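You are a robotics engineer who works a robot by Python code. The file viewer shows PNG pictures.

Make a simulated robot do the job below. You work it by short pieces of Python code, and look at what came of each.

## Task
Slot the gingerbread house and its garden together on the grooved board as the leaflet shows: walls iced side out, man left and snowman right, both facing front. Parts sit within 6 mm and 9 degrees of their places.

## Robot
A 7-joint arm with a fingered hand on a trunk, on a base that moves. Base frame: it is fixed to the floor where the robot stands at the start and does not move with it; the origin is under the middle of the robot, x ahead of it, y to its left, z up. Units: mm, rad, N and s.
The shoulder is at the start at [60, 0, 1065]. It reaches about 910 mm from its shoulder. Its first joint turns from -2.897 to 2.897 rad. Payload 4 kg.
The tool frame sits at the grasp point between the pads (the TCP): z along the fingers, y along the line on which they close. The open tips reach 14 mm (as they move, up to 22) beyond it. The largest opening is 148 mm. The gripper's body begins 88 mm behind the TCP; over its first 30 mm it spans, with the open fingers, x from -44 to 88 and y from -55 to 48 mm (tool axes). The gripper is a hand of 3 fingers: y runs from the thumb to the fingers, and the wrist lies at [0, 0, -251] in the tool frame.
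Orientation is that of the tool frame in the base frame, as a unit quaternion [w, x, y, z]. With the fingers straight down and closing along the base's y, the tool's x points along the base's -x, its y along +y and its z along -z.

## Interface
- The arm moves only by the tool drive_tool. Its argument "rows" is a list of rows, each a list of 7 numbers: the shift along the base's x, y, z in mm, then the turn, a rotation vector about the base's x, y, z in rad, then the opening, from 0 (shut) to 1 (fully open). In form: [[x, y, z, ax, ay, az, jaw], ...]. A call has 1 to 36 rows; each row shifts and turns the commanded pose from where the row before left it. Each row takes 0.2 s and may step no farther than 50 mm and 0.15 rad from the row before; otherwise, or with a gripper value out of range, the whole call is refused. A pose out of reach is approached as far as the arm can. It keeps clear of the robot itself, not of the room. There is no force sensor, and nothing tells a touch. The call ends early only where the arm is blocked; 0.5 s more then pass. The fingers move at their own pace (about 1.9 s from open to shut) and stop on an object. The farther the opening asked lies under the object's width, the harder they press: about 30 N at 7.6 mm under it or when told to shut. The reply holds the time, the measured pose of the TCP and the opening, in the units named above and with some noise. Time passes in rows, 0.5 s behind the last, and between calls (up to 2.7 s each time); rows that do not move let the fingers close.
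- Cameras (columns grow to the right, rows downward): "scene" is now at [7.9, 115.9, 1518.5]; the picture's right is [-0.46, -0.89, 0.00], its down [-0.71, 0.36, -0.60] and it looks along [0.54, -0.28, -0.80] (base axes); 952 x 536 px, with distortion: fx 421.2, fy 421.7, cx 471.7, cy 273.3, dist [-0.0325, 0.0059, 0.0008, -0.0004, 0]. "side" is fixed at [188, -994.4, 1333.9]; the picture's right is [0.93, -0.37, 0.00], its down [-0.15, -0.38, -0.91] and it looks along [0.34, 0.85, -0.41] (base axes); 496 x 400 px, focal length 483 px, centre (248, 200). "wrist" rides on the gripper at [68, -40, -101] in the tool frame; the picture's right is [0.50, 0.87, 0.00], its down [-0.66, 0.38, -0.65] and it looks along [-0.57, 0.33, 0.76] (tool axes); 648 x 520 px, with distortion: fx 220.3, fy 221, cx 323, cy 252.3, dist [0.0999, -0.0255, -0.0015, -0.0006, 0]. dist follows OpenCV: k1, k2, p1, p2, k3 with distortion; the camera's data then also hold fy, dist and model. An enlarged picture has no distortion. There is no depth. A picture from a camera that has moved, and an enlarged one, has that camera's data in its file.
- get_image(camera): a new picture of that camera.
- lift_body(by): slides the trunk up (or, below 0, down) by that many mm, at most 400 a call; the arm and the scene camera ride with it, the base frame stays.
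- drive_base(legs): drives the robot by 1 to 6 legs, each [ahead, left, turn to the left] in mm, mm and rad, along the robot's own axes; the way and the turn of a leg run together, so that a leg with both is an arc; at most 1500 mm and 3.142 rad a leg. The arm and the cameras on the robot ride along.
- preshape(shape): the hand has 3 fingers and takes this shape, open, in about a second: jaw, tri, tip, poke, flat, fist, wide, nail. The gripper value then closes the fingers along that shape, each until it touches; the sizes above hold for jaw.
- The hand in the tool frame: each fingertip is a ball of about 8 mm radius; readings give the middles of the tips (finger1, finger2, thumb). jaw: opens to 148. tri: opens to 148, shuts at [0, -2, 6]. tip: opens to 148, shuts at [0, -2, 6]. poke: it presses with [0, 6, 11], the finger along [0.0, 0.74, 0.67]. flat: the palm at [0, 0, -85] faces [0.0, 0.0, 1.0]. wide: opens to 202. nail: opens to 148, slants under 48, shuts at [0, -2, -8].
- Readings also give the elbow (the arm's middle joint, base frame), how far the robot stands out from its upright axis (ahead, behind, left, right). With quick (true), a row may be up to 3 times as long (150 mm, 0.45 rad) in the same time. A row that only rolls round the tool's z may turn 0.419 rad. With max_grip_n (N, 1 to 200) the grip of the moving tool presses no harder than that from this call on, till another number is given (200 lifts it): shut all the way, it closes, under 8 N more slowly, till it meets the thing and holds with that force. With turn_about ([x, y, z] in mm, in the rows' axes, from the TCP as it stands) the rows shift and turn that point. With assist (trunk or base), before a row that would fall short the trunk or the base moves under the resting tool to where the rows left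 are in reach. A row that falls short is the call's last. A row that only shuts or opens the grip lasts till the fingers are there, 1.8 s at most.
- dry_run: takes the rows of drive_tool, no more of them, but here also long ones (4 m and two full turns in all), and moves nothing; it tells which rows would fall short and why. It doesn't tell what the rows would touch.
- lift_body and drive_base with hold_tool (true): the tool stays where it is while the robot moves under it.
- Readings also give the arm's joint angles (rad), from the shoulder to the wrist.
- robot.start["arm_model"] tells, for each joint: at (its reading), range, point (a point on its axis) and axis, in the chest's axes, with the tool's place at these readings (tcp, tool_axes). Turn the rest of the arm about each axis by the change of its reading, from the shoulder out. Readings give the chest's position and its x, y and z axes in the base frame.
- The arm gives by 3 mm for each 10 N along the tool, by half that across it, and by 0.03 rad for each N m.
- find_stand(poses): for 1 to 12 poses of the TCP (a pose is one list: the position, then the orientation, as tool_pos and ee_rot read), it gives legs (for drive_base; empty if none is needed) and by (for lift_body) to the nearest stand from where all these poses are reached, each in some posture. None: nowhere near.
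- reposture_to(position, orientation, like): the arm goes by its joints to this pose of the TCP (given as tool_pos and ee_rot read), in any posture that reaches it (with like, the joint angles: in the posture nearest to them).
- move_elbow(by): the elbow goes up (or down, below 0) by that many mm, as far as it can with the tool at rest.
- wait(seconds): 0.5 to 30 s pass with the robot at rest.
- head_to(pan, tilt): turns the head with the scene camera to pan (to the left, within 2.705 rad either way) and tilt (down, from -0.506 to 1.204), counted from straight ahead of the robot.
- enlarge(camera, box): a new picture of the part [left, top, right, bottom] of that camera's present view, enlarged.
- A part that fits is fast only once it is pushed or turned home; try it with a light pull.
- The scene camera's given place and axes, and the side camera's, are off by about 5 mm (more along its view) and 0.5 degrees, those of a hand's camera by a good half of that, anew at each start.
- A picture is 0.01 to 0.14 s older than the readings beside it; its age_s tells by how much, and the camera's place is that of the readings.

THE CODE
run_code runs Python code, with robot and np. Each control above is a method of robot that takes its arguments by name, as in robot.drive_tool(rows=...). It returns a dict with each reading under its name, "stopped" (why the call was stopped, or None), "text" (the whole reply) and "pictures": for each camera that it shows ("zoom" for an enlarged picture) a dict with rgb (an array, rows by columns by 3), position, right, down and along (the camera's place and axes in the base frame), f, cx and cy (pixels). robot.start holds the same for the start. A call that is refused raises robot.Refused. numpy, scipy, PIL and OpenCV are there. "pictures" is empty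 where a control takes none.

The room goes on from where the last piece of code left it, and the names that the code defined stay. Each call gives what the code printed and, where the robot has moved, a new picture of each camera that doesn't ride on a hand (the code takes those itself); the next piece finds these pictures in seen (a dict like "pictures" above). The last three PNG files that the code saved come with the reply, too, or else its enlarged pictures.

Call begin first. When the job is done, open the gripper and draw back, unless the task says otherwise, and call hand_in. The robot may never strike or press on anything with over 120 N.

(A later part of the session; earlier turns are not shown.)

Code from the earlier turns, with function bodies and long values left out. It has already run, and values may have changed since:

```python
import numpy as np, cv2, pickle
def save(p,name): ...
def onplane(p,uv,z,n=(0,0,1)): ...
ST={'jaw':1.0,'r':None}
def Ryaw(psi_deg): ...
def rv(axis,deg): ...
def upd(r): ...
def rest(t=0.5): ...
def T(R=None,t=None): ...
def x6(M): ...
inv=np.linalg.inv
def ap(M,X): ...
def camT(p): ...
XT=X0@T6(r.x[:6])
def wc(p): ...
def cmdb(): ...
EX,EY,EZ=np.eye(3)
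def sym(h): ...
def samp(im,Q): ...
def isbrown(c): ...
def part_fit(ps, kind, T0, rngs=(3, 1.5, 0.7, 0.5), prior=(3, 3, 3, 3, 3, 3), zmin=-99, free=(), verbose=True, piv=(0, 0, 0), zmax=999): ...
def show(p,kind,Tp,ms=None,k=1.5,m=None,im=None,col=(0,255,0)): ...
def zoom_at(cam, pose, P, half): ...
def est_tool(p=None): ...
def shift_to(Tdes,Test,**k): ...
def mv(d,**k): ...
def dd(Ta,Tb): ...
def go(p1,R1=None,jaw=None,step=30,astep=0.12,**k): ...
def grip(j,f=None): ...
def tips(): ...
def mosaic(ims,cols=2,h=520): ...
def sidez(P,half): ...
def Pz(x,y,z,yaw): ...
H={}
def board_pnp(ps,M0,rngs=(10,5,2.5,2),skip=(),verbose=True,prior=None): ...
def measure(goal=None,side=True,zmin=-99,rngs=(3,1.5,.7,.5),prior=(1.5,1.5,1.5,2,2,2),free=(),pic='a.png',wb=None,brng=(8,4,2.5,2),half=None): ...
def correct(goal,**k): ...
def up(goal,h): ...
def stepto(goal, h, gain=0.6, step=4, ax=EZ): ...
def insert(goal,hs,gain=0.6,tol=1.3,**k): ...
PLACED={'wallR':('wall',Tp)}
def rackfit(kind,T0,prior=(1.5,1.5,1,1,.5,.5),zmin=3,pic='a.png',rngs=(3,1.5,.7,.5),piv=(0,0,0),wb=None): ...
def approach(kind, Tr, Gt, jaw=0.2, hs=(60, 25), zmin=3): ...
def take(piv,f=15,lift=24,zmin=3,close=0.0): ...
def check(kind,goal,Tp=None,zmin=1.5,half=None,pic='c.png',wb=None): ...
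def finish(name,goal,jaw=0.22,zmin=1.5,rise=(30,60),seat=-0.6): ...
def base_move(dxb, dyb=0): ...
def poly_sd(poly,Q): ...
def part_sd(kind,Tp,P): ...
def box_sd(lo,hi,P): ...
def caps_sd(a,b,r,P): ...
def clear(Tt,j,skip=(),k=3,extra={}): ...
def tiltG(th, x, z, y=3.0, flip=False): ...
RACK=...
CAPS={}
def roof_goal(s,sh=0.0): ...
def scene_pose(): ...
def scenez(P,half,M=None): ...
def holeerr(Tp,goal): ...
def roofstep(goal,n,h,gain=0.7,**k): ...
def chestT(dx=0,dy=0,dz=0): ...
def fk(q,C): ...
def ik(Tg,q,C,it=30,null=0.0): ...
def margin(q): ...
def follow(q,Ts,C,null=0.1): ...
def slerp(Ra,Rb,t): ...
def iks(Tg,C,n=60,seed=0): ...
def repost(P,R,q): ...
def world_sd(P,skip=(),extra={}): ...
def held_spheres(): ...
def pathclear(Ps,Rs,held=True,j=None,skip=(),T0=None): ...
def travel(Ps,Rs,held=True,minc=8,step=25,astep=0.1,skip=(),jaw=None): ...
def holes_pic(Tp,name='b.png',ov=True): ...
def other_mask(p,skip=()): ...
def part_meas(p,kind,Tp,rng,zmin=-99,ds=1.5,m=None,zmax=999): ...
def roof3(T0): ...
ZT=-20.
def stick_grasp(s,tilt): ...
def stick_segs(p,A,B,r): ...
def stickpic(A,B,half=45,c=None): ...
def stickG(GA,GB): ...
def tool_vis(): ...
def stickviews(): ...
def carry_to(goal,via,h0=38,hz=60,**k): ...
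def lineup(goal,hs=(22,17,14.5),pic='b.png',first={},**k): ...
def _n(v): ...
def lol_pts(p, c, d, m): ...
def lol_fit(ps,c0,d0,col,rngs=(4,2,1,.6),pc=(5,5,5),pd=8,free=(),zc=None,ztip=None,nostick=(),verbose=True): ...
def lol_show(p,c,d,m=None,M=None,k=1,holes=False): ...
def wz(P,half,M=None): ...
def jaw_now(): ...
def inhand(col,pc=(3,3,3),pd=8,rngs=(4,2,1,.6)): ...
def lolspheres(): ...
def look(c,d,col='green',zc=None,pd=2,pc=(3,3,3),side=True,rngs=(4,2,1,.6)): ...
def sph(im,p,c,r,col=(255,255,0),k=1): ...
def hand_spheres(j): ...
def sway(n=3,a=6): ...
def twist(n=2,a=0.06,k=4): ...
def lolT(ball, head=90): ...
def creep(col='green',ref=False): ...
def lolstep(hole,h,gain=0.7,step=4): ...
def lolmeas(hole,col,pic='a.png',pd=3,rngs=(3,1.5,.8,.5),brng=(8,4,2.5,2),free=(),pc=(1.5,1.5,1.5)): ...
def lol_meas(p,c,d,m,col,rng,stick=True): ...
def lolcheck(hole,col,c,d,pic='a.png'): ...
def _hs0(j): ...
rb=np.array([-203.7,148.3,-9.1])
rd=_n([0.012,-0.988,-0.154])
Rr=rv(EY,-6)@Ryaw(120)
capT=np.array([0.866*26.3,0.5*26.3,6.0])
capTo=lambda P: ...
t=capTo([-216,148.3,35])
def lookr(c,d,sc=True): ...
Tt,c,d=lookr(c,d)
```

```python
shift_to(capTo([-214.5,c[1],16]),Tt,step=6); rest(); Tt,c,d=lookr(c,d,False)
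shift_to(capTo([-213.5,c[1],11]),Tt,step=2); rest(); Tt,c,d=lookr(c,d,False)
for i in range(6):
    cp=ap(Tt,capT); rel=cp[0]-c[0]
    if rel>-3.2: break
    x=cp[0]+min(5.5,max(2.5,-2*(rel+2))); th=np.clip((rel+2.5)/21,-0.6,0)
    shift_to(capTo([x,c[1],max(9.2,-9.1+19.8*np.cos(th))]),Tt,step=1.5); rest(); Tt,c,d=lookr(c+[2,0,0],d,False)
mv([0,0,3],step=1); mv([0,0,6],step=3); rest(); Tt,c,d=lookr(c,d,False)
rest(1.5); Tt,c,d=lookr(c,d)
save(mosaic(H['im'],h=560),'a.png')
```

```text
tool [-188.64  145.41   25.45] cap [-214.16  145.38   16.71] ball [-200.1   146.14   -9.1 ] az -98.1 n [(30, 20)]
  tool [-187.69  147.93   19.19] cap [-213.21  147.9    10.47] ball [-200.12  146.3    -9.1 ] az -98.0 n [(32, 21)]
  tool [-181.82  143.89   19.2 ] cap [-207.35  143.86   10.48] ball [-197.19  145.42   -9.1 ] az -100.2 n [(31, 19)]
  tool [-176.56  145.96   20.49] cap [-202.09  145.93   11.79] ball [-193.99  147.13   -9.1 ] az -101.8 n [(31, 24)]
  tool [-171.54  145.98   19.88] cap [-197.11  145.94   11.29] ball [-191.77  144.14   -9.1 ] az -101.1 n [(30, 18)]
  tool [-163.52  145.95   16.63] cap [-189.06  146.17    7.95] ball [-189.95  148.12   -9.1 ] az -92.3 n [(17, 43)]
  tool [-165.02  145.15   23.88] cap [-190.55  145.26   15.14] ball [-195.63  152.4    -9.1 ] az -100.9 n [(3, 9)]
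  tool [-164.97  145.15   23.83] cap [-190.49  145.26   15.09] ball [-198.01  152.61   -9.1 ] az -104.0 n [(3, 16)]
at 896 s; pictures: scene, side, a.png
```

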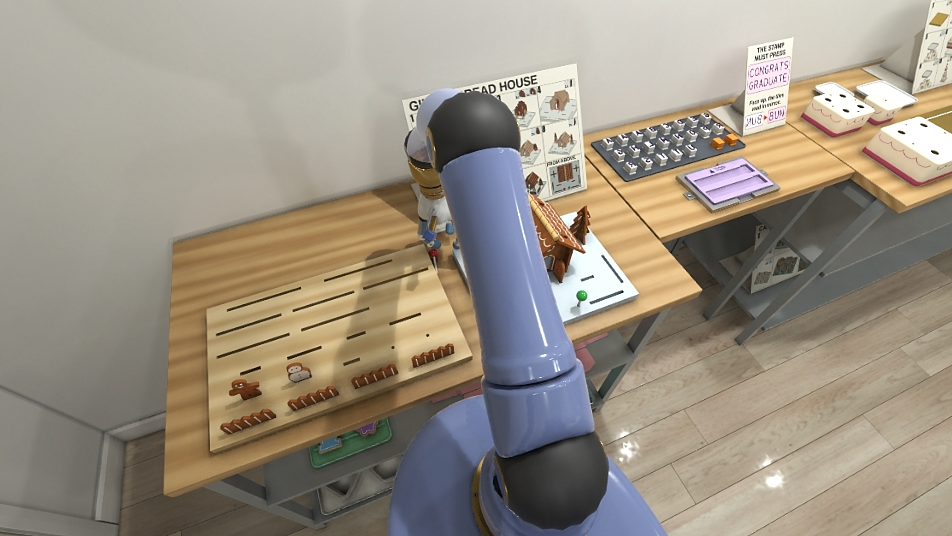

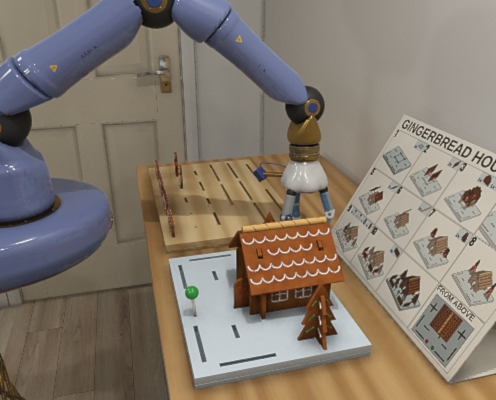

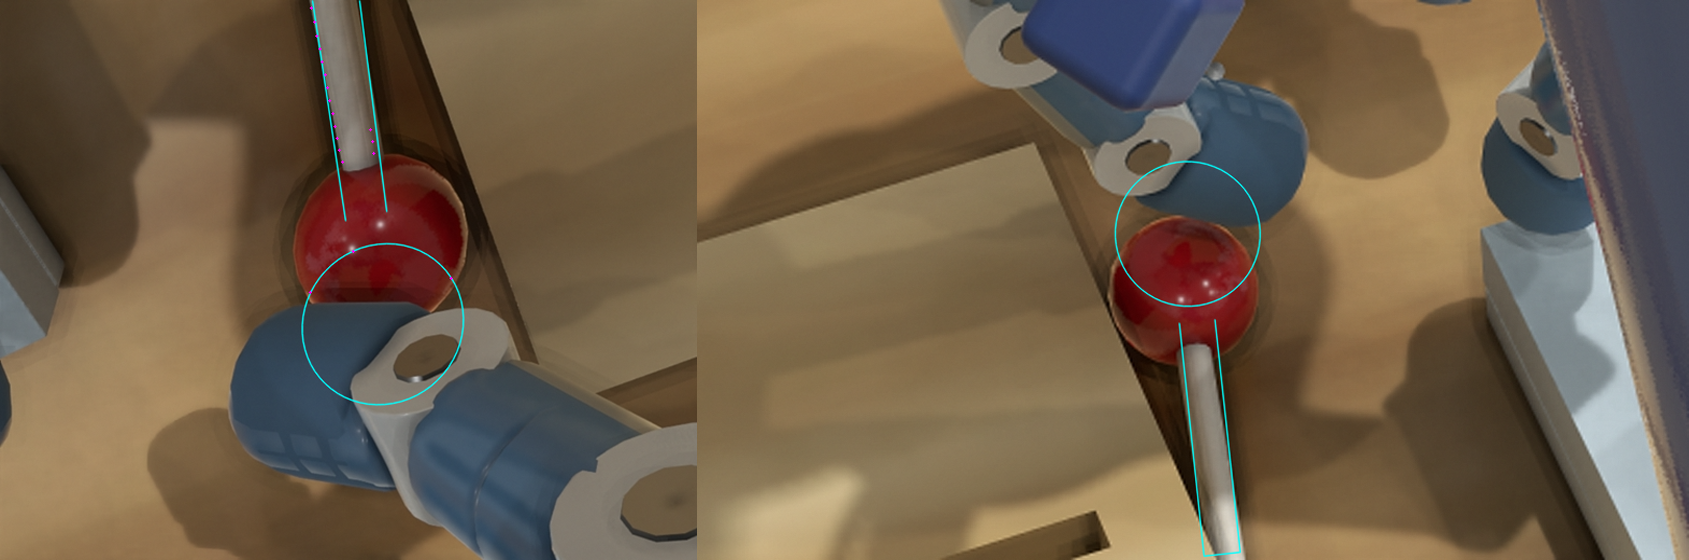

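```python
def findred(p,z=-9.1):
    I=p['rgb'].astype(float); mk=((I[...,0]-np.maximum(I[...,1],I[...,2]))/(I[...,0]+10)>0.58)&(I[...,0]>45)
    mk=cv2.morphologyEx(mk.astype(np.uint8),cv2.MORPH_OPEN,np.ones((7,7),np.uint8))
    n,lab,st,ce=cv2.connectedComponentsWithStats(mk); i=1+st[1:,4].argmax(); ys,xs=np.nonzero(lab==i)
    P=onplane(p,np.c_[xs,ys][::7].astype(float),z); return P.mean(0)
shift_to(capTo([-222,150,28]),Tt,step=6); rest()
p=wc(wz(np.array([-200,135,-9.]),45)); c0=findred(p); print(c0)
Tt,c,d=lookr(c0,_n([-0.2,-1,-0.155]))
save(mosaic(H['im'],h=560),'a.png')
```

```text
[-201.13  142.59   -9.1 ]
  tool [-195.99  150.69   36.14] cap [-221.48  150.7    27.3 ] ball [-201.61  142.23   -9.1 ] az -101.4 n [(43, 19)]
at 898 s; pictures: scene, side, a.png
```

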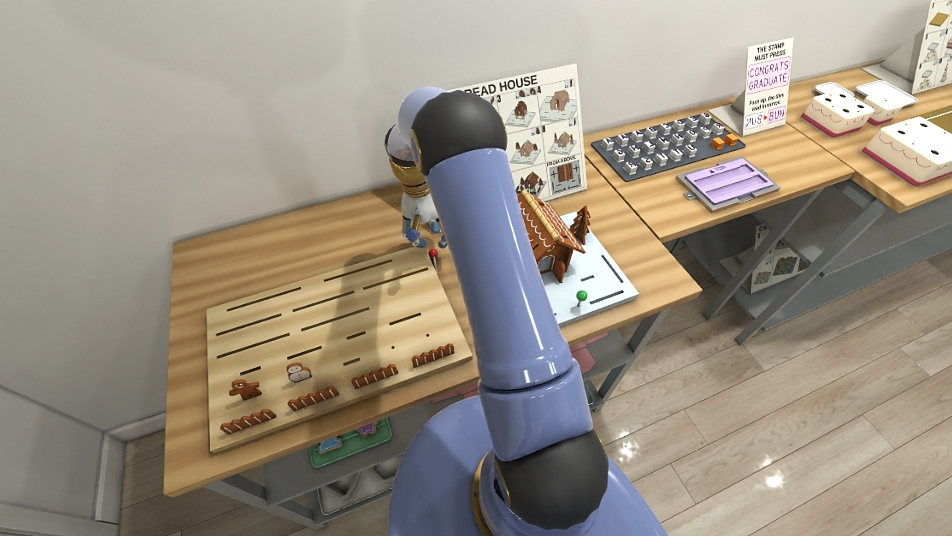

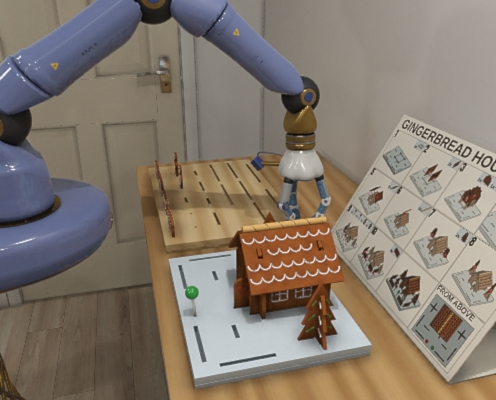

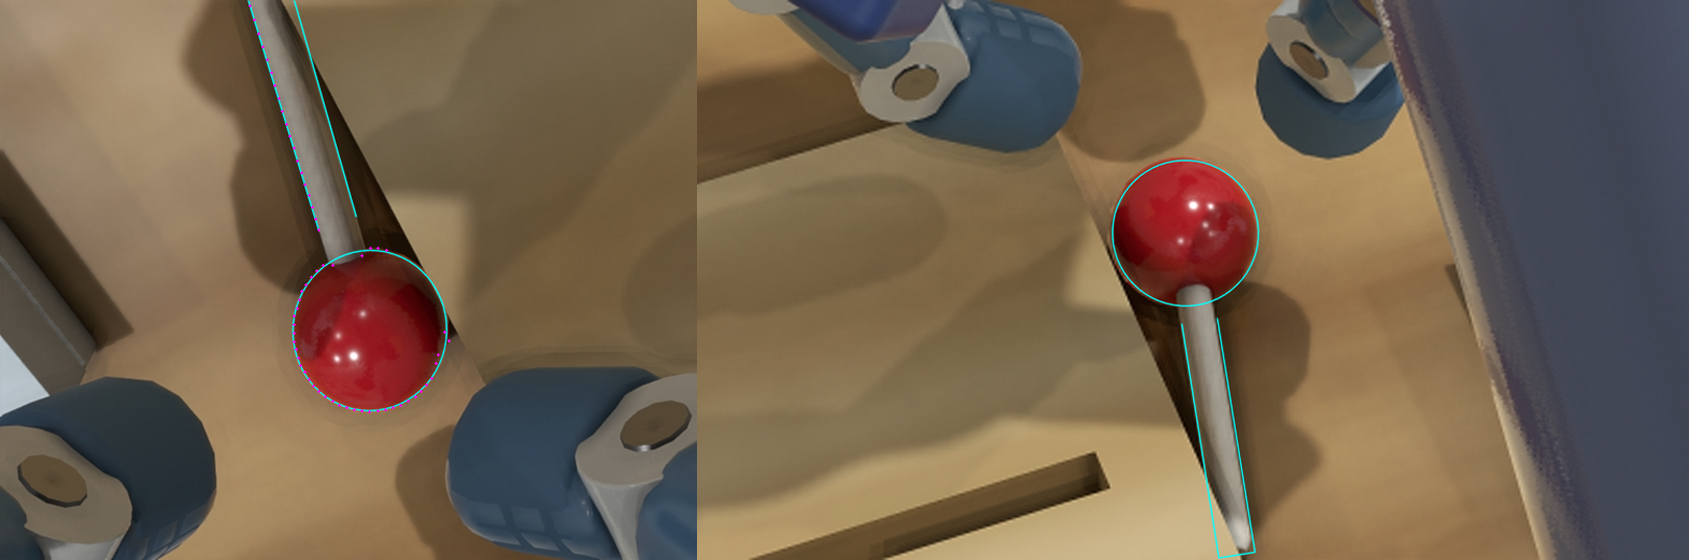

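```python
rb,rd=c.copy(),d.copy(); CAPS['red']=[(rb,rb,11),(rb,rb+rd*54,2.6)]
JN=0.11
def nest(b,lean,psi=60,off=16.6):
    R=rv(EY,lean)@Ryaw(psi); return T(R,np.array([b[0],b[1],-9.1])-R[:,2]*off)
for lean in (18,22,26): print(lean,clear(nest(rb,lean),JN,k=5))
path=[((-198,160),22,60),((-198,180),18,60),((-203,196),8,70),((-220,212),0,90),((-250,232),0,110)]
for b,l,ps_ in path: print(b,clear(nest(b,l,ps_),JN,k=4,skip=('red',)))
```

```text
18 [(-1.1, 'rack', 'thtip'), (0.0, 'red', 'f1tip'), (5.4, 'table', 'f2tip'), (6.2, 'board', 'f2tip'), (46.6, 'leafedge', 'f1prox')]
22 [(-0.1, 'rack', 'thtip'), (0.0, 'red', 'f1tip'), (3.9, 'table', 'f2tip'), (4.4, 'board', 'f2tip'), (44.0, 'roofL', 'palm')]
26 [(0.0, 'red', 'f1tip'), (0.8, 'rack', 'thtip'), (2.5, 'table', 'f2tip'), (3.0, 'board', 'f2tip'), (35.9, 'roofL', 'palm')]
(-198, 160) [(3.2, 'rack', 'thtip'), (3.9, 'table', 'f2tip'), (20.2, 'board', 'f2tip'), (29.2, 'leafedge', 'f1prox')]
(-198, 180) [(2.2, 'rack', 'thtip'), (5.4, 'table', 'f2tip'), (18.2, 'leafedge', 'f2tip'), (23.2, 'leaflet', 'f1prox')]
(-203, 196) [(1.6, 'rack', 'thtip'), (3.7, 'leafedge', 'f2tip'), (8.9, 'table', 'f2tip'), (10.6, 'leaflet', 'f2tip')]
(-220, 212) [(-8.6, 'leafedge', 'f2prox'), (-1.6, 'leaflet', 'f2prox'), (11.5, 'rack', 'thtip'), (11.5, 'table', 'f1tip')]
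(-250, 232) [(11.5, 'table', 'f1tip'), (30.2, 'rack', 'thtip'), (30.3, 'leaflet', 'f2prox'), (31.9, 'leafedge', 'f2prox')]
at 898 s; pictures: none, as the robot has not moved
```

```python
def lookn(c,d,sc=False,find=False):
    p=wc(wz(c+d*8,38)); Tt=camT(p)@inv(XT); H['Tm']=Tt
    if find: c=findred(p)
    c,d,m,ms=lol_fit([p],c,d,'red',zc=-9.1,ztip=-17.6,pc=(5,5,1),pd=8,rngs=(4,2,1,.6),verbose=False)
    print('  tool',x6(Tt)[:3],'ball',c,'in tool',ap(inv(Tt),c),'az %.1f'%np.degrees(np.arctan2(d[1],d[0])),'n',[(int((M[:,0]<60).sum()),int((M[:,0]>=60).sum())) for M in ms])
    H['im']=[lol_show(p,c,d,m,ms[0])]
    if sc: H['im'].append(lol_show(scenez(c+d*8,35),c,d))
    return Tt,c,d
t=up(nest(rb,25),40)
travel([cmdb()[:3,3]+[0,0,20],t[:3,3]],[cmdb()[:3,:3],t[:3,:3]],held=False,jaw=JN,step=12)
Tt,c,d=lookn(rb,rd)
for h in (10,3):
    shift_to(up(nest(c,25),h),Tt,step=6); rest(); Tt,c,d=lookn(c,d,h==3); tips()
save(mosaic(H['im'],h=560),'a.png')
```

```text
path [(31.9, 'rack', 'f1tip', 0.5), (25.9, 'red', 'f2tip', 1.0)] every row is in reach
  tool [-193.26  138.04   42.44] ball [-201.57  142.67   -9.1 ] in tool [-10.01  11.19  50.21] az -98.6 n [(35, 7)]
  tool [-193.88  143.17   16.12] ball [-200.94  143.51   -9.1 ] in tool [-3.51  2.49 25.83] az -98.8 n [(17, 7)]
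w 15.5 [[14.3, 8.6, 5.8], [-13.5, 8.1, 6.5], [0.1, -15.2, 6.4]]
  tool [-195.27  144.04    9.58] ball [-200.98  142.52   -9.1 ] in tool [-3.12 -0.07 19.35] az -98.7 n [(19, 7)]
w 15.5 [[14.3, 8.6, 5.8], [-13.5, 8.1, 6.5], [0.1, -15.2, 6.4]]
at 905 s; pictures: scene, side, a.png
```

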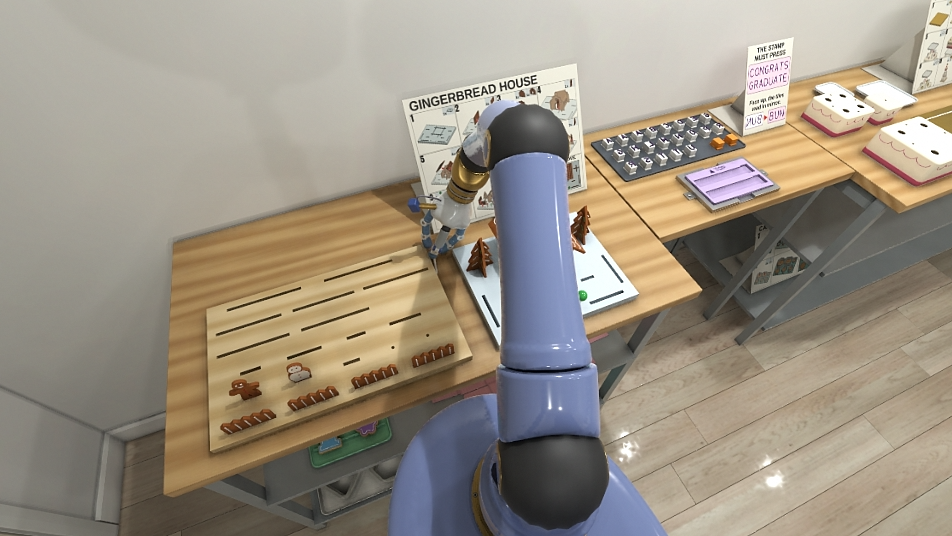

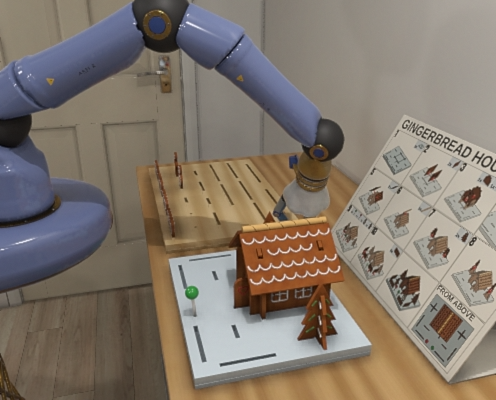

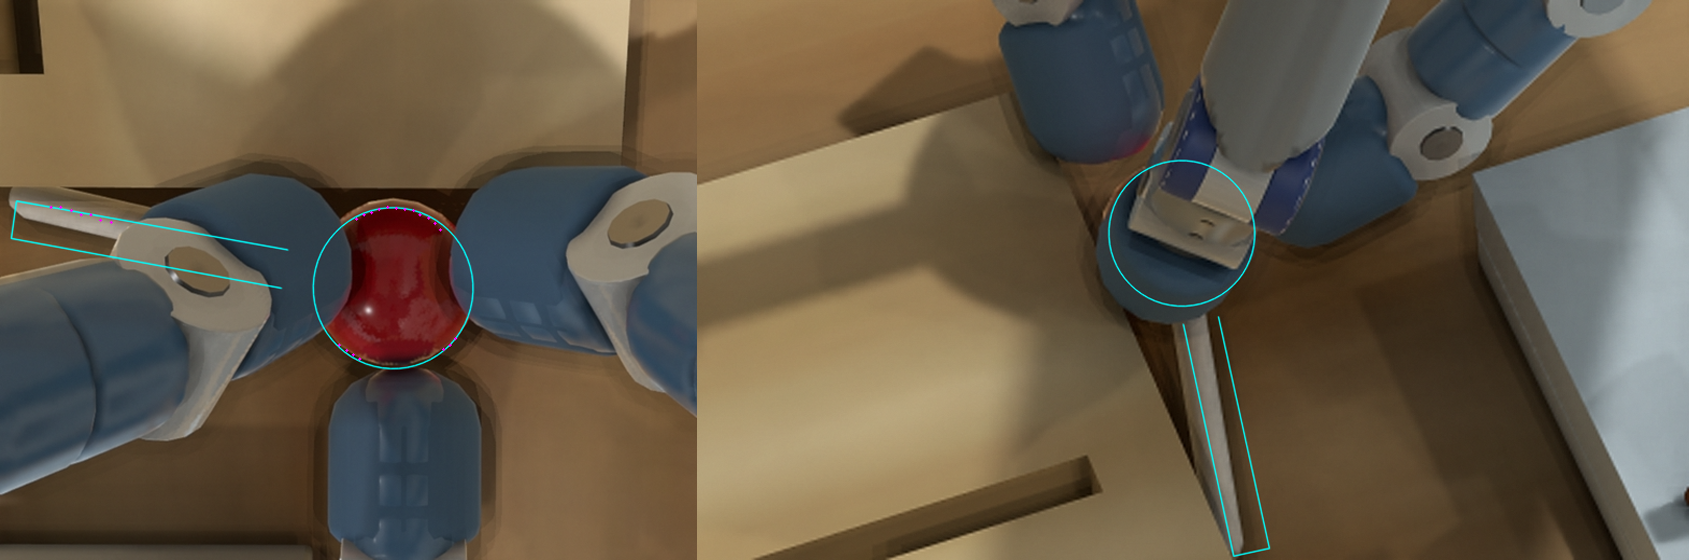

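```python
b0=np.array([-201.3,142.6]); b1=np.array([-181,170.])
shift_to(nest(b0,25,off=16.2),Tt,step=1.5); rest(); Tt,c,d=lookn(c,d); tips()
for s in (0.2,0.4,0.6):
    b=b0+(b1-b0)*s; shift_to(nest(b,25-12*s,off=16.0),Tt,step=1.2,astep=0.02); rest()
    Tt,c,d=lookn(np.r_[b,-9.1],d,s==0.6,find=True); tips()
    if np.linalg.norm(c[:2]-b)>5: print('CHECK'); break
save(mosaic(H['im'],h=560),'a.png')
```

```text
tool [-194.4   140.86    5.03] ball [-201.91  140.91   -9.1 ] in tool [ 0.76 -0.34 15.98] az -97.3 n [(24, 7)]
w 15.6 [[14.3, 8.6, 5.8], [-13.5, 8.1, 6.5], [0.1, -15.2, 6.4]]
  tool [-190.84  149.08    5.41] ball [-198.75  148.84   -9.1 ] in tool [ 1.31 -1.02 16.44] az -97.6 n [(17, 9)]
w 15.9 [[14.3, 8.6, 5.8], [-13.5, 8.1, 6.5], [0.1, -15.2, 6.4]]
  tool [-188.01  154.01    5.64] ball [-196.78  153.75   -9.1 ] in tool [ 2.59 -1.84 16.85] az -96.4 n [(29, 11)]
w 15.2 [[14.3, 8.6, 5.8], [-13.5, 8.1, 6.5], [0.1, -15.2, 6.4]]
  tool [-183.54  159.11    5.95] ball [-192.17  159.33   -9.1 ] in tool [ 3.28 -1.53 16.97] az -98.3 n [(30, 13)]
w 16.8 [[13.8, 8.4, 5.8], [-13.5, 8.1, 6.5], [0.3, -16.7, 6.0]]
at 913 s; pictures: scene, side, a.png
```

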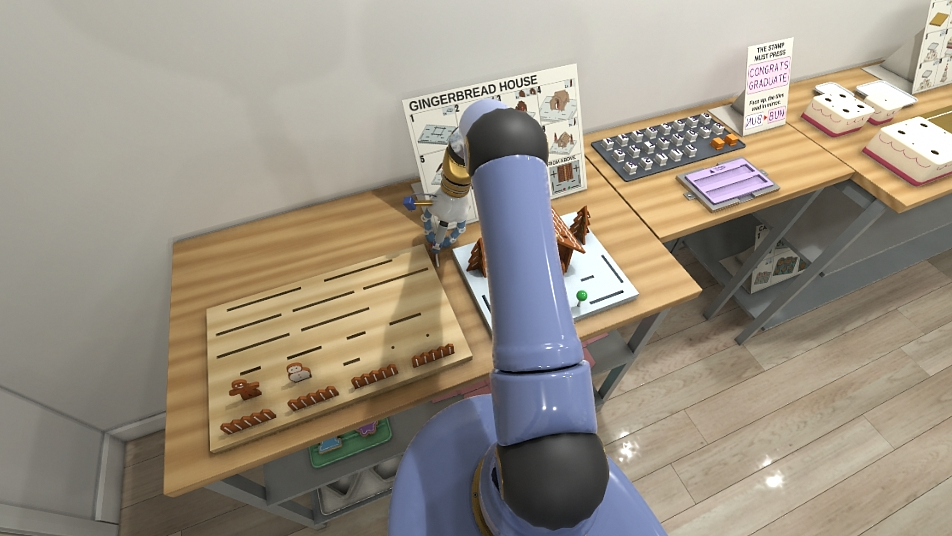

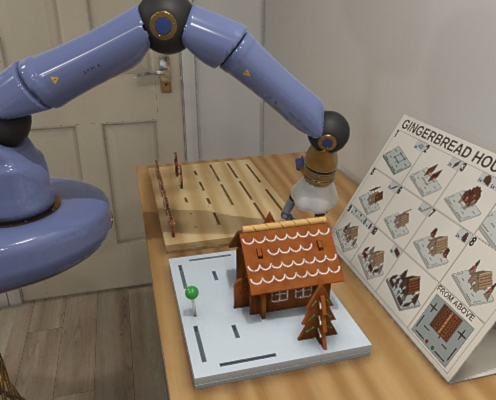

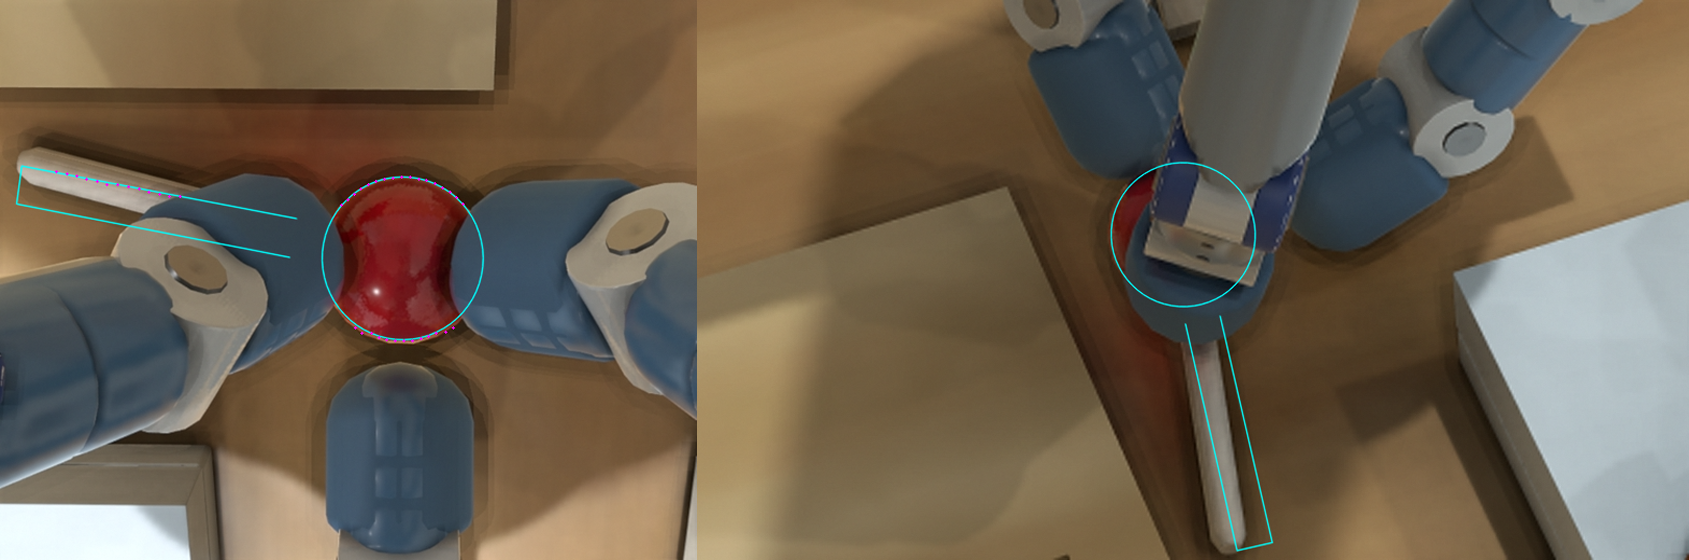

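```python
d=_n([-0.2,-0.98,-0.155])
for b,l in (((-190.5,162),9),((-187.5,167),4),((-184,171.5),0)):
    print(clear(nest(b,l,off=16.0),JN,k=3,skip=('red',)))
    shift_to(nest(b,l,off=16.0),Tt,step=1.2,astep=0.02); rest()
    Tt,c,d=lookn(np.r_[b,-9.1],d,l==0,find=True); tips()
    if np.linalg.norm(c[:2]-b)>5: print('CHECK'); break
save(mosaic(H['im'],h=560),'a.png')
```

```text
[(7.2, 'rack', 'thtip'), (7.9, 'table', 'f2tip'), (22.7, 'board', 'f2tip')]
  tool [-189.9   162.11    6.77] ball [-195.1   161.96   -9.1 ] in tool [ 2.23 -1.46 16.48] az -94.4 n [(25, 9)]
w 15.4 [[14.1, 8.1, 6.1], [-13.5, 8.1, 6.5], [0.4, -15.5, 5.8]]
[(9.0, 'rack', 'thtip'), (9.6, 'table', 'f2tip'), (23.1, 'leafedge', 'f1tip')]
  tool [-185.09  166.5     7.37] ball [-187.78  166.81   -9.1 ] in tool [ 1.53 -0.5  16.62] az -91.3 n [(26, 5)]
w 15.3 [[13.8, 8.9, 6.4], [-13.5, 8.1, 6.5], [0.2, -15.6, 6.3]]
[(10.9, 'table', 'f1tip'), (11.3, 'rack', 'thtip'), (18.0, 'leafedge', 'f1tip')]
  tool [-184.75  171.05    6.23] ball [-185.78  171.15   -9.1 ] in tool [ 0.9  -0.44 15.34] az -89.1 n [(25, 1)]
w 16.9 [[14.3, 7.3, 6.0], [-13.5, 8.1, 6.5], [0.2, -15.6, 6.3]]
at 920 s; pictures: scene, side, a.png
```

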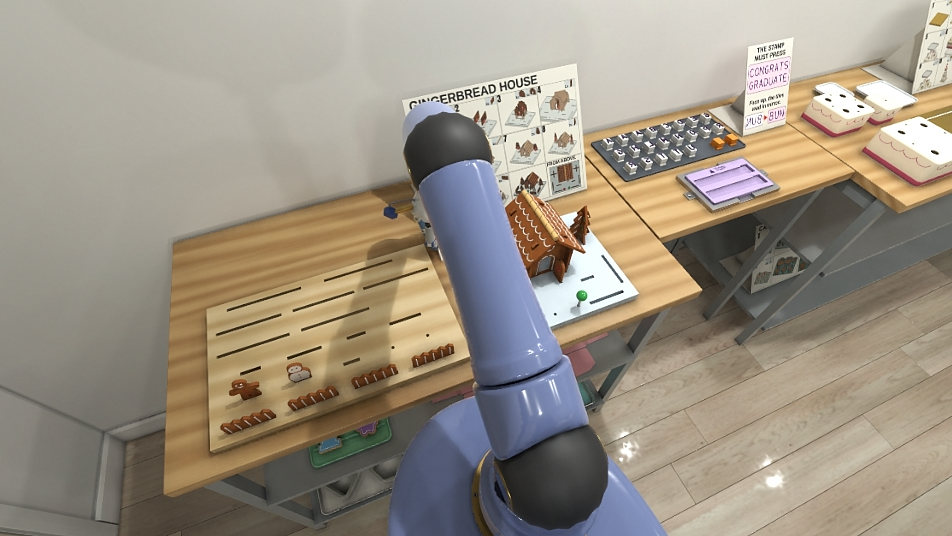

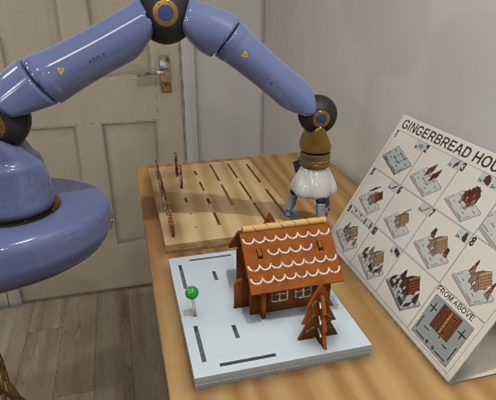

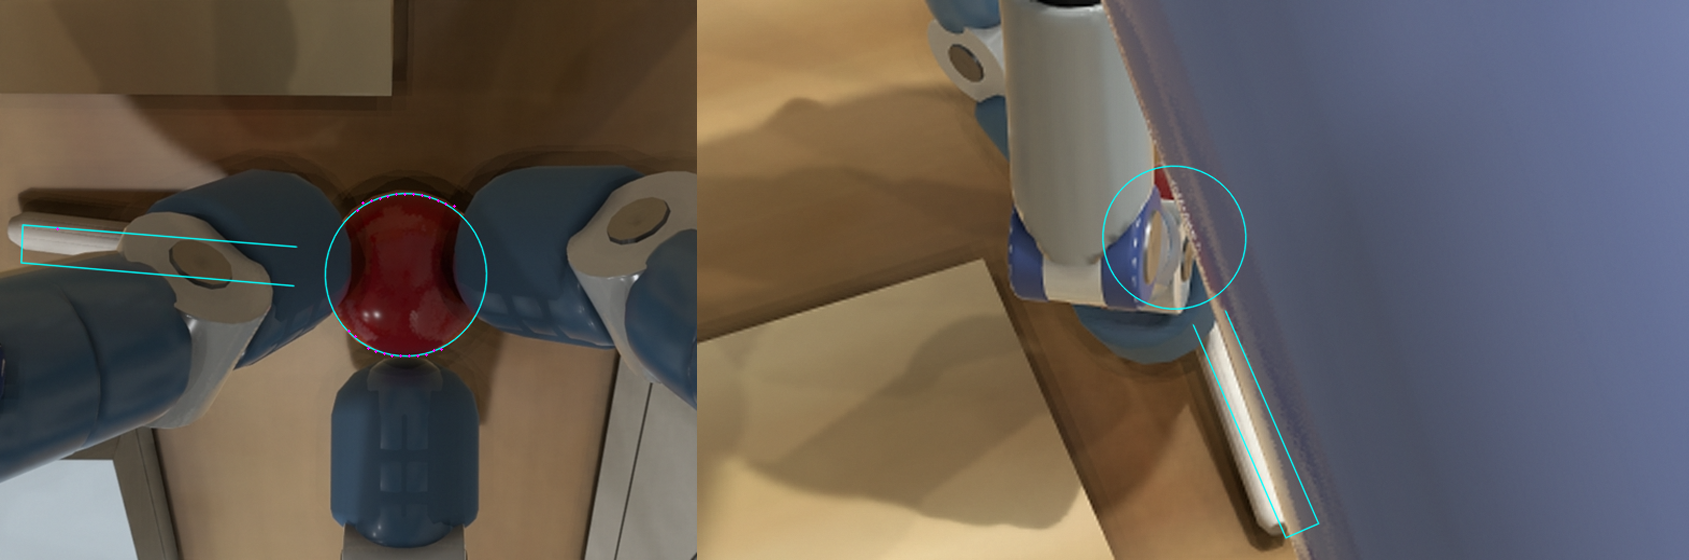

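```python
def clr(Tt,S,skip=('red','table')):
    D=world_sd(ap(Tt,S[:,:3]),skip); return min((float((v-S[:,3]).min()),k) for k,v in D.items() if k not in skip)
sh=ST['r']['shape']; ST['r']['shape']='nail'; SN,tg=hand_spheres(0.22); ST['r']['shape']=sh
SN=SN[[i for i,t in enumerate(tg) if t!='cam']]; SJ,tg=hand_spheres(JN); 
keepR,keepP=dict(RACK),dict(PLACED); RACK.clear(); [PLACED.pop(k) for k in list(PLACED) if k not in('treeL','treeLB','roofL')]
def stickclr(b,az):
    u=np.array([np.cos(np.radians(az)),np.sin(np.radians(az)),-0.155]); S=np.array([[*(np.r_[b,-9.1]+u*s),2.6] for s in range(12,56,6)])
    return clr(np.eye(4),S)[0]
try:
    res=[]
    for x in range(-200,-165,4):
        for y in range(156,192,4):
            for az in range(200,361,10):
                sc_=stickclr(np.array([x,y],float),az)
                if sc_<2: continue
                best=max((clr(T(Ryaw(az+r),[x,y,ZT+1.5]),SN)+(r,)) for r in(-10,0,10))
                if best[0]>3: res.append((round(best[0],1),x,y,az,best[2],best[1],round(sc_,1)))
    res.sort(reverse=True); print(len(res)); [print(r) for r in res[:25]]
finally:
    RACK.update(keepR); PLACED.update(keepP)
```

```text
106
(12.0, -176, 168, 330, -10, 'board', 8.4)
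(11.9, -176, 172, 330, -10, 'leafedge', 12.4)
(11.9, -176, 172, 320, 0, 'leafedge', 4.7)
(11.9, -180, 172, 330, -10, 'leafedge', 12.4)
(11.9, -180, 172, 320, 0, 'leafedge', 4.7)
(11.7, -184, 172, 330, -10, 'rack', 12.4)
(11.7, -184, 172, 320, 0, 'rack', 4.7)
(10.8, -180, 168, 330, -10, 'rack', 8.4)
(10.2, -176, 164, 330, -10, 'rack', 4.4)
(8.8, -176, 176, 330, -10, 'leafedge', 16.4)
(8.8, -176, 176, 320, 0, 'leafedge', 8.7)
(8.8, -176, 176, 310, 10, 'leafedge', 2.0)
(8.8, -180, 176, 330, -10, 'leafedge', 16.4)
(8.8, -180, 176, 320, 0, 'leafedge', 8.7)
(8.8, -180, 176, 310, 10, 'leafedge', 2.0)
(8.8, -184, 176, 330, -10, 'leafedge', 16.4)
(8.8, -184, 176, 320, 0, 'leafedge', 8.7)
(8.8, -184, 176, 310, 10, 'leafedge', 2.0)
(8.7, -172, 172, 330, -10, 'board', 12.4)
(8.7, -172, 172, 320, 0, 'board', 4.7)
(8.5, -188, 176, 330, -10, 'rack', 16.4)
(8.5, -188, 176, 320, 0, 'rack', 8.7)
(8.5, -188, 176, 310, 10, 'rack', 2.0)
(8.5, -188, 172, 330, -10, 'rack', 12.4)
(8.5, -188, 172, 320, 0, 'rack', 4.7)
at 920 s; pictures: none, as the robot has not moved
```

```python
plan=[((-189,177),60),((-193,181),60),((-193,181),75),((-193,181),90)]
for b,ps_ in plan+[((-193,181),105),((-188,177),116),((-183,174),116)]: print(b,ps_,clear(nest(b,0,ps_,15.8),JN,k=3,skip=('red','table')))
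d=_n([-0.02,-0.98,-0.155]); last=60
for b,ps_ in plan:
    shift_to(nest(b,0,ps_,15.8),Tt,step=1.2,astep=0.04); rest(); d=rv(EZ,ps_-last)@d; last=ps_
    Tt,c,d=lookn(np.r_[b,-9.1],d,False,find=True)
    if np.linalg.norm(c[:2]-b)>5: print('CHECK'); break
p=wc(wz(c+d*20,55)); save(mosaic([lol_show(p,c,d),lol_show(scenez(c+d*20,45),c,d)],h=560),'a.png')
```

```text
(-189, 177) 60 [(6.4, 'rack', 'thtip'), (16.8, 'leafedge', 'f1tip'), (22.3, 'leaflet', 'f1tip')]
(-193, 181) 60 [(2.6, 'rack', 'thtip'), (17.4, 'leafedge', 'f1tip'), (22.0, 'leaflet', 'f1tip')]
(-193, 181) 75 [(7.2, 'rack', 'thtip'), (15.9, 'leafedge', 'f2tip'), (22.9, 'leaflet', 'f2tip')]
(-193, 181) 90 [(11.0, 'rack', 'f1tip'), (11.9, 'leafedge', 'f2tip'), (19.1, 'leaflet', 'f2tip')]
(-193, 181) 105 [(6.3, 'rack', 'f1tip'), (8.5, 'leafedge', 'f2tip'), (15.8, 'leaflet', 'f2tip')]
(-188, 177) 116 [(1.6, 'rack', 'f1tip'), (10.1, 'leafedge', 'f2tip'), (14.6, 'leaflet', 'f2prox')]
(-183, 174) 116 [(3.7, 'rack', 'f1tip'), (13.5, 'leafedge', 'f2tip'), (17.2, 'leaflet', 'f2prox')]
  tool [-188.35  177.26    6.72] ball [-187.86  176.87   -9.1 ] in tool [-0.66 -0.12 15.82] az -91.2 n [(23, 0)]
  tool [-193.29  181.17    8.07] ball [-192.08  180.62   -9.1 ] in tool [-1.25  0.13 17.17] az -91.2 n [(17, 0)]
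  tool [-193.02  181.1     5.82] ball [-192.47  180.91   -9.1 ] in tool [-0.52 -0.08 14.92] az -76.2 n [(26, 0)]
  tool [-192.49  181.93    8.18] ball [-191.71  182.2    -9.1 ] in tool [-0.84  0.32 17.28] az -61.2 n [(10, 0)]
at 929 s; pictures: scene, side, a.png
```

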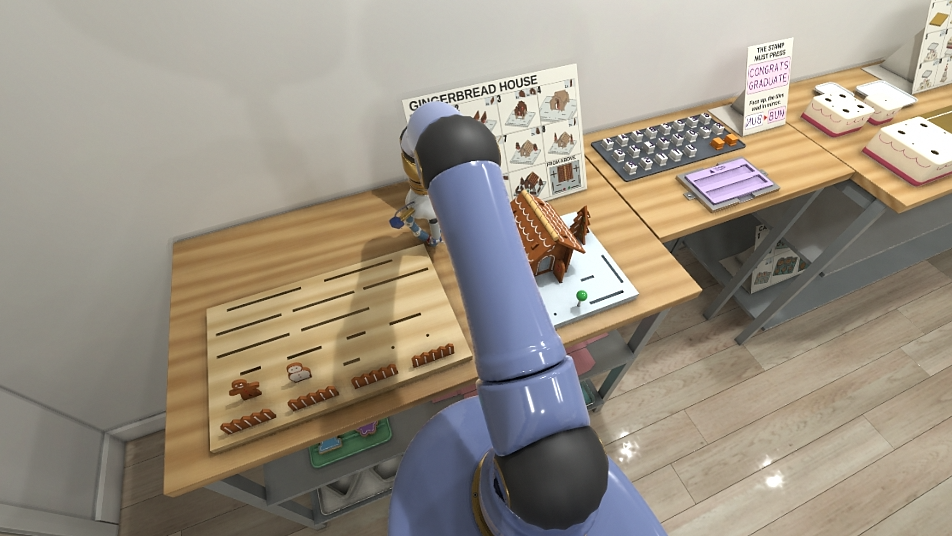

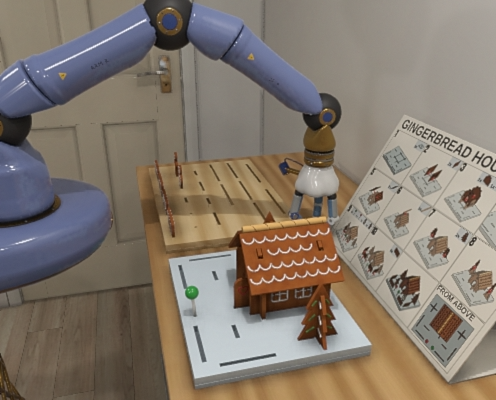

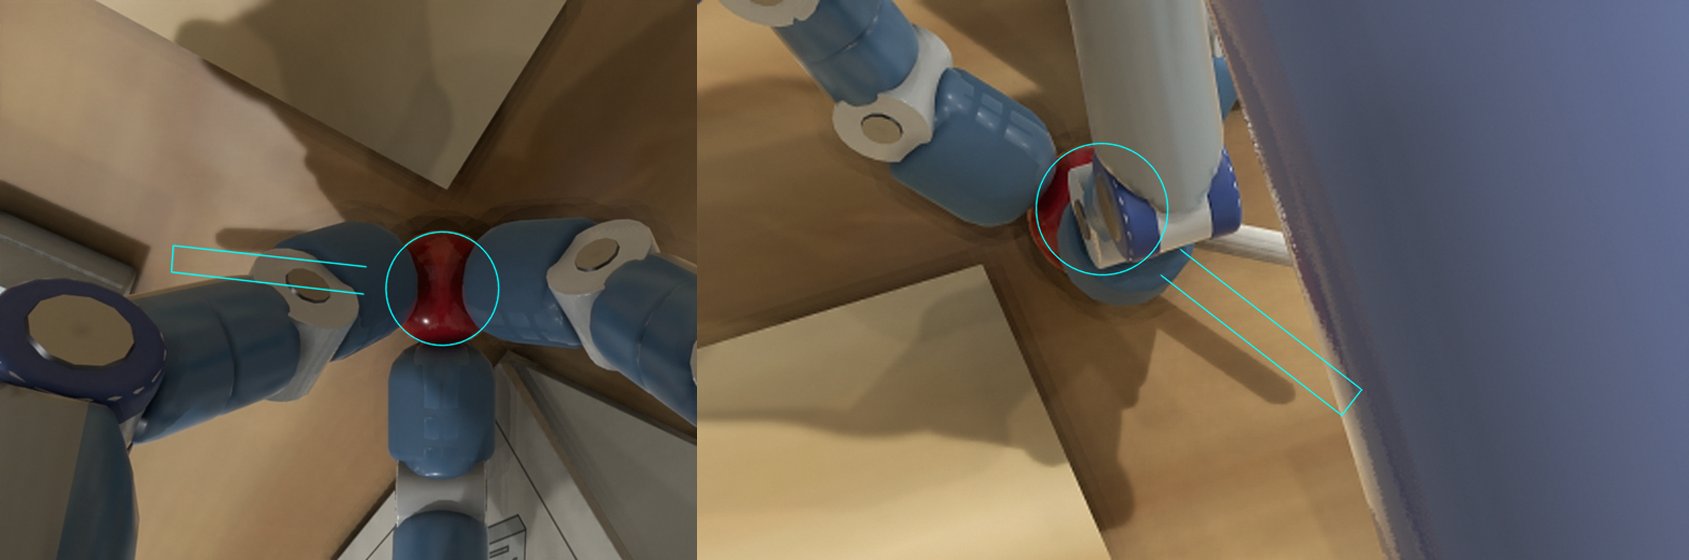

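```python
plan=[((-192,181),102),((-189,179),112),((-184,175),112)]
for b,ps_ in plan:
    print(clear(nest(b,0,ps_,16.0),JN,k=2,skip=('red','table')))
    shift_to(nest(b,0,ps_,16.0),Tt,step=1.2,astep=0.04); rest(); d=rv(EZ,ps_-last)@d; last=ps_
    Tt,c,d=lookn(np.r_[b,-9.1],d,False,find=True)
    if np.linalg.norm(c[:2]-b)>5: print('CHECK'); break
mv([0,0,3],step=0.7); rest(1.0); mv([0,0,6],step=2); mv([-4,-4,25],step=6); rest(1.0)
grip(0.3); rest()
p=wc(wz(c+d*20,55)); c0=findred(p); print(c0); save(lol_show(p,c0,d,k=1.5),'a.png')
```

```text
[(7.6, 'rack', 'f1tip'), (9.2, 'leafedge', 'f2tip')]
  tool [-192.16  181.03    6.68] ball [-191.32  181.68   -9.1 ] in tool [-1.01  0.45 15.78] az -49.2 n [(26, 0)]
[(3.9, 'rack', 'f1tip'), (9.1, 'leafedge', 'f2tip')]
  tool [-191.09  178.18    7.23] ball [-190.36  179.56   -9.1 ] in tool [-1.14  0.99 16.33] az -39.2 n [(15, 0)]
[(4.2, 'rack', 'f1tip'), (13.4, 'leafedge', 'f2tip')]
  tool [-182.21  175.49    6.39] ball [-181.43  176.58   -9.1 ] in tool [-1.09  0.73 15.5 ] az -39.2 n [(28, 0)]
[-180.68  174.53   -9.1 ]
at 943 s; pictures: scene, side, a.png
```

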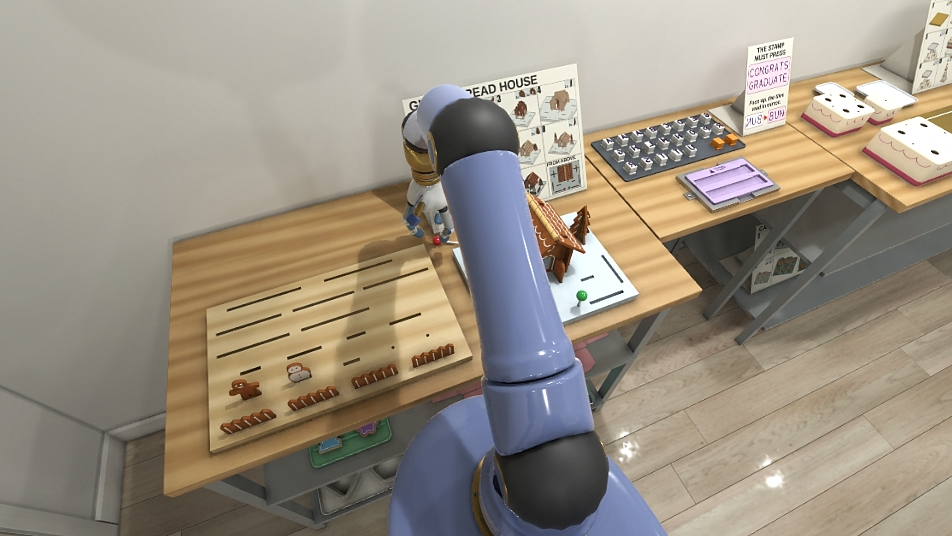

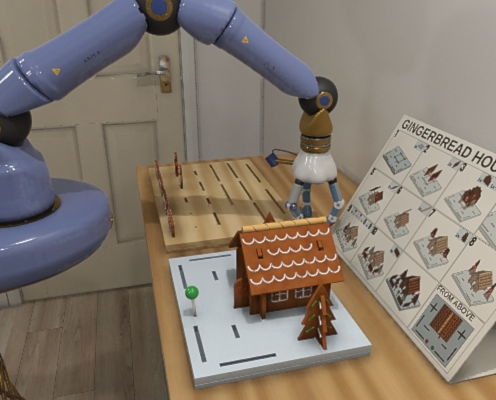

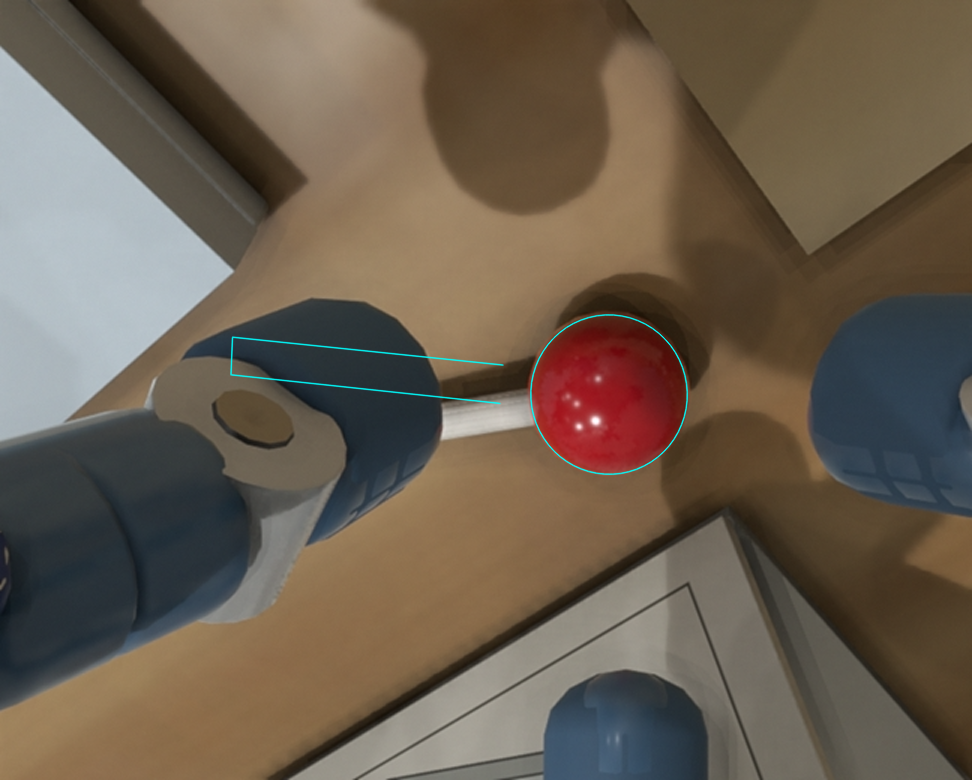

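```python
rb=c0.copy(); rd=_n([np.cos(np.radians(-22)),np.sin(np.radians(-22)),-0.155]); CAPS['red']=[(rb,rb,11),(rb,rb+rd*54,2.6)]
travel([cmdb()[:3,3]+[-15,-10,30],np.array([-280,120,90.])],[cmdb()[:3,:3],Ryaw(88)],held=False,step=15)
print(clear(est_tool(),1.0))
r=upd(robot.preshape(shape='nail')); ST['jaw']=1.0; grip(0.33,5); grip(0.23,5); rest(); tips()
travel([np.array([rb[0]-10,rb[1]-5,60.]),np.array([rb[0],rb[1],12.])],[Ryaw(88)]*2,held=False,step=15,minc=6)
Tt,c,d=lookn(rb,rd); p=wc(wz(c+d*20,45)); c,d,m,ms=lol_fit([p],c,d,'red',zc=-9.1,ztip=-17.6,pd=10,rngs=(6,4,2,1,.6))
az=np.degrees(np.arctan2(d[1],d[0])); print('az',az)
for r_ in(-15,-10,-5,0): print(r_,clear(T(Ryaw(az+120+r_),[c[0],c[1],ZT+1.5]),0.23,k=4,skip=('table',)))
save(lol_show(p,c,d,m,ms[0],k=1.5),'a.png')
```

```text
path [(31.5, 'leafedge', 'f2tip', 0.5), (51.9, 'leafedge', 'f2tip', 0.14)] every row is in reach
[(70.2, 'rack', 'thtip'), (73.7, 'red', 'f2tip'), (81.8, 'leafedge', 'f2tip')]
w 32.4 [[21.1, 11.7, -7.4], [-22.5, 11.9, -7.9], [0.0, -24.4, -8.3]]
  path [(50.4, 'leafedge', 'f2tip', 1.0), (17.8, 'red', 'f2tip', 1.0)] every row is in reach
  tool [-179.33  172.04    7.85] ball [-180.5   174.34   -9.1 ] in tool [ 1.19  2.14 16.96] az -22.2 n [(53, 30)]
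  lol n [(58, 31)] med 0.08 c [-180.52  174.34   -9.1 ] d [0.914, -0.373, -0.157] tip [-131.15  154.18  -17.6 ] sd [0.11 0.09 0.05 0.21 0.13] {}
az -22.219076320414075
-15 [(6.2, 'red', 'f1tip'), (8.4, 'leafedge', 'f2tip'), (14.3, 'rack', 'f1tip'), (14.4, 'leaflet', 'f2tip')]
-10 [(6.1, 'leafedge', 'f2tip'), (6.2, 'red', 'f1tip'), (11.1, 'leaflet', 'f2tip'), (11.8, 'board', 'thtip')]
-5 [(4.1, 'leafedge', 'f2tip'), (6.2, 'red', 'f1tip'), (7.7, 'board', 'thtip'), (8.0, 'leaflet', 'f2tip')]
0 [(2.4, 'leafedge', 'f2tip'), (3.7, 'board', 'thtip'), (5.1, 'leaflet', 'f2tip'), (6.3, 'red', 'f1tip')]
at 954 s; pictures: scene, side, a.png
```

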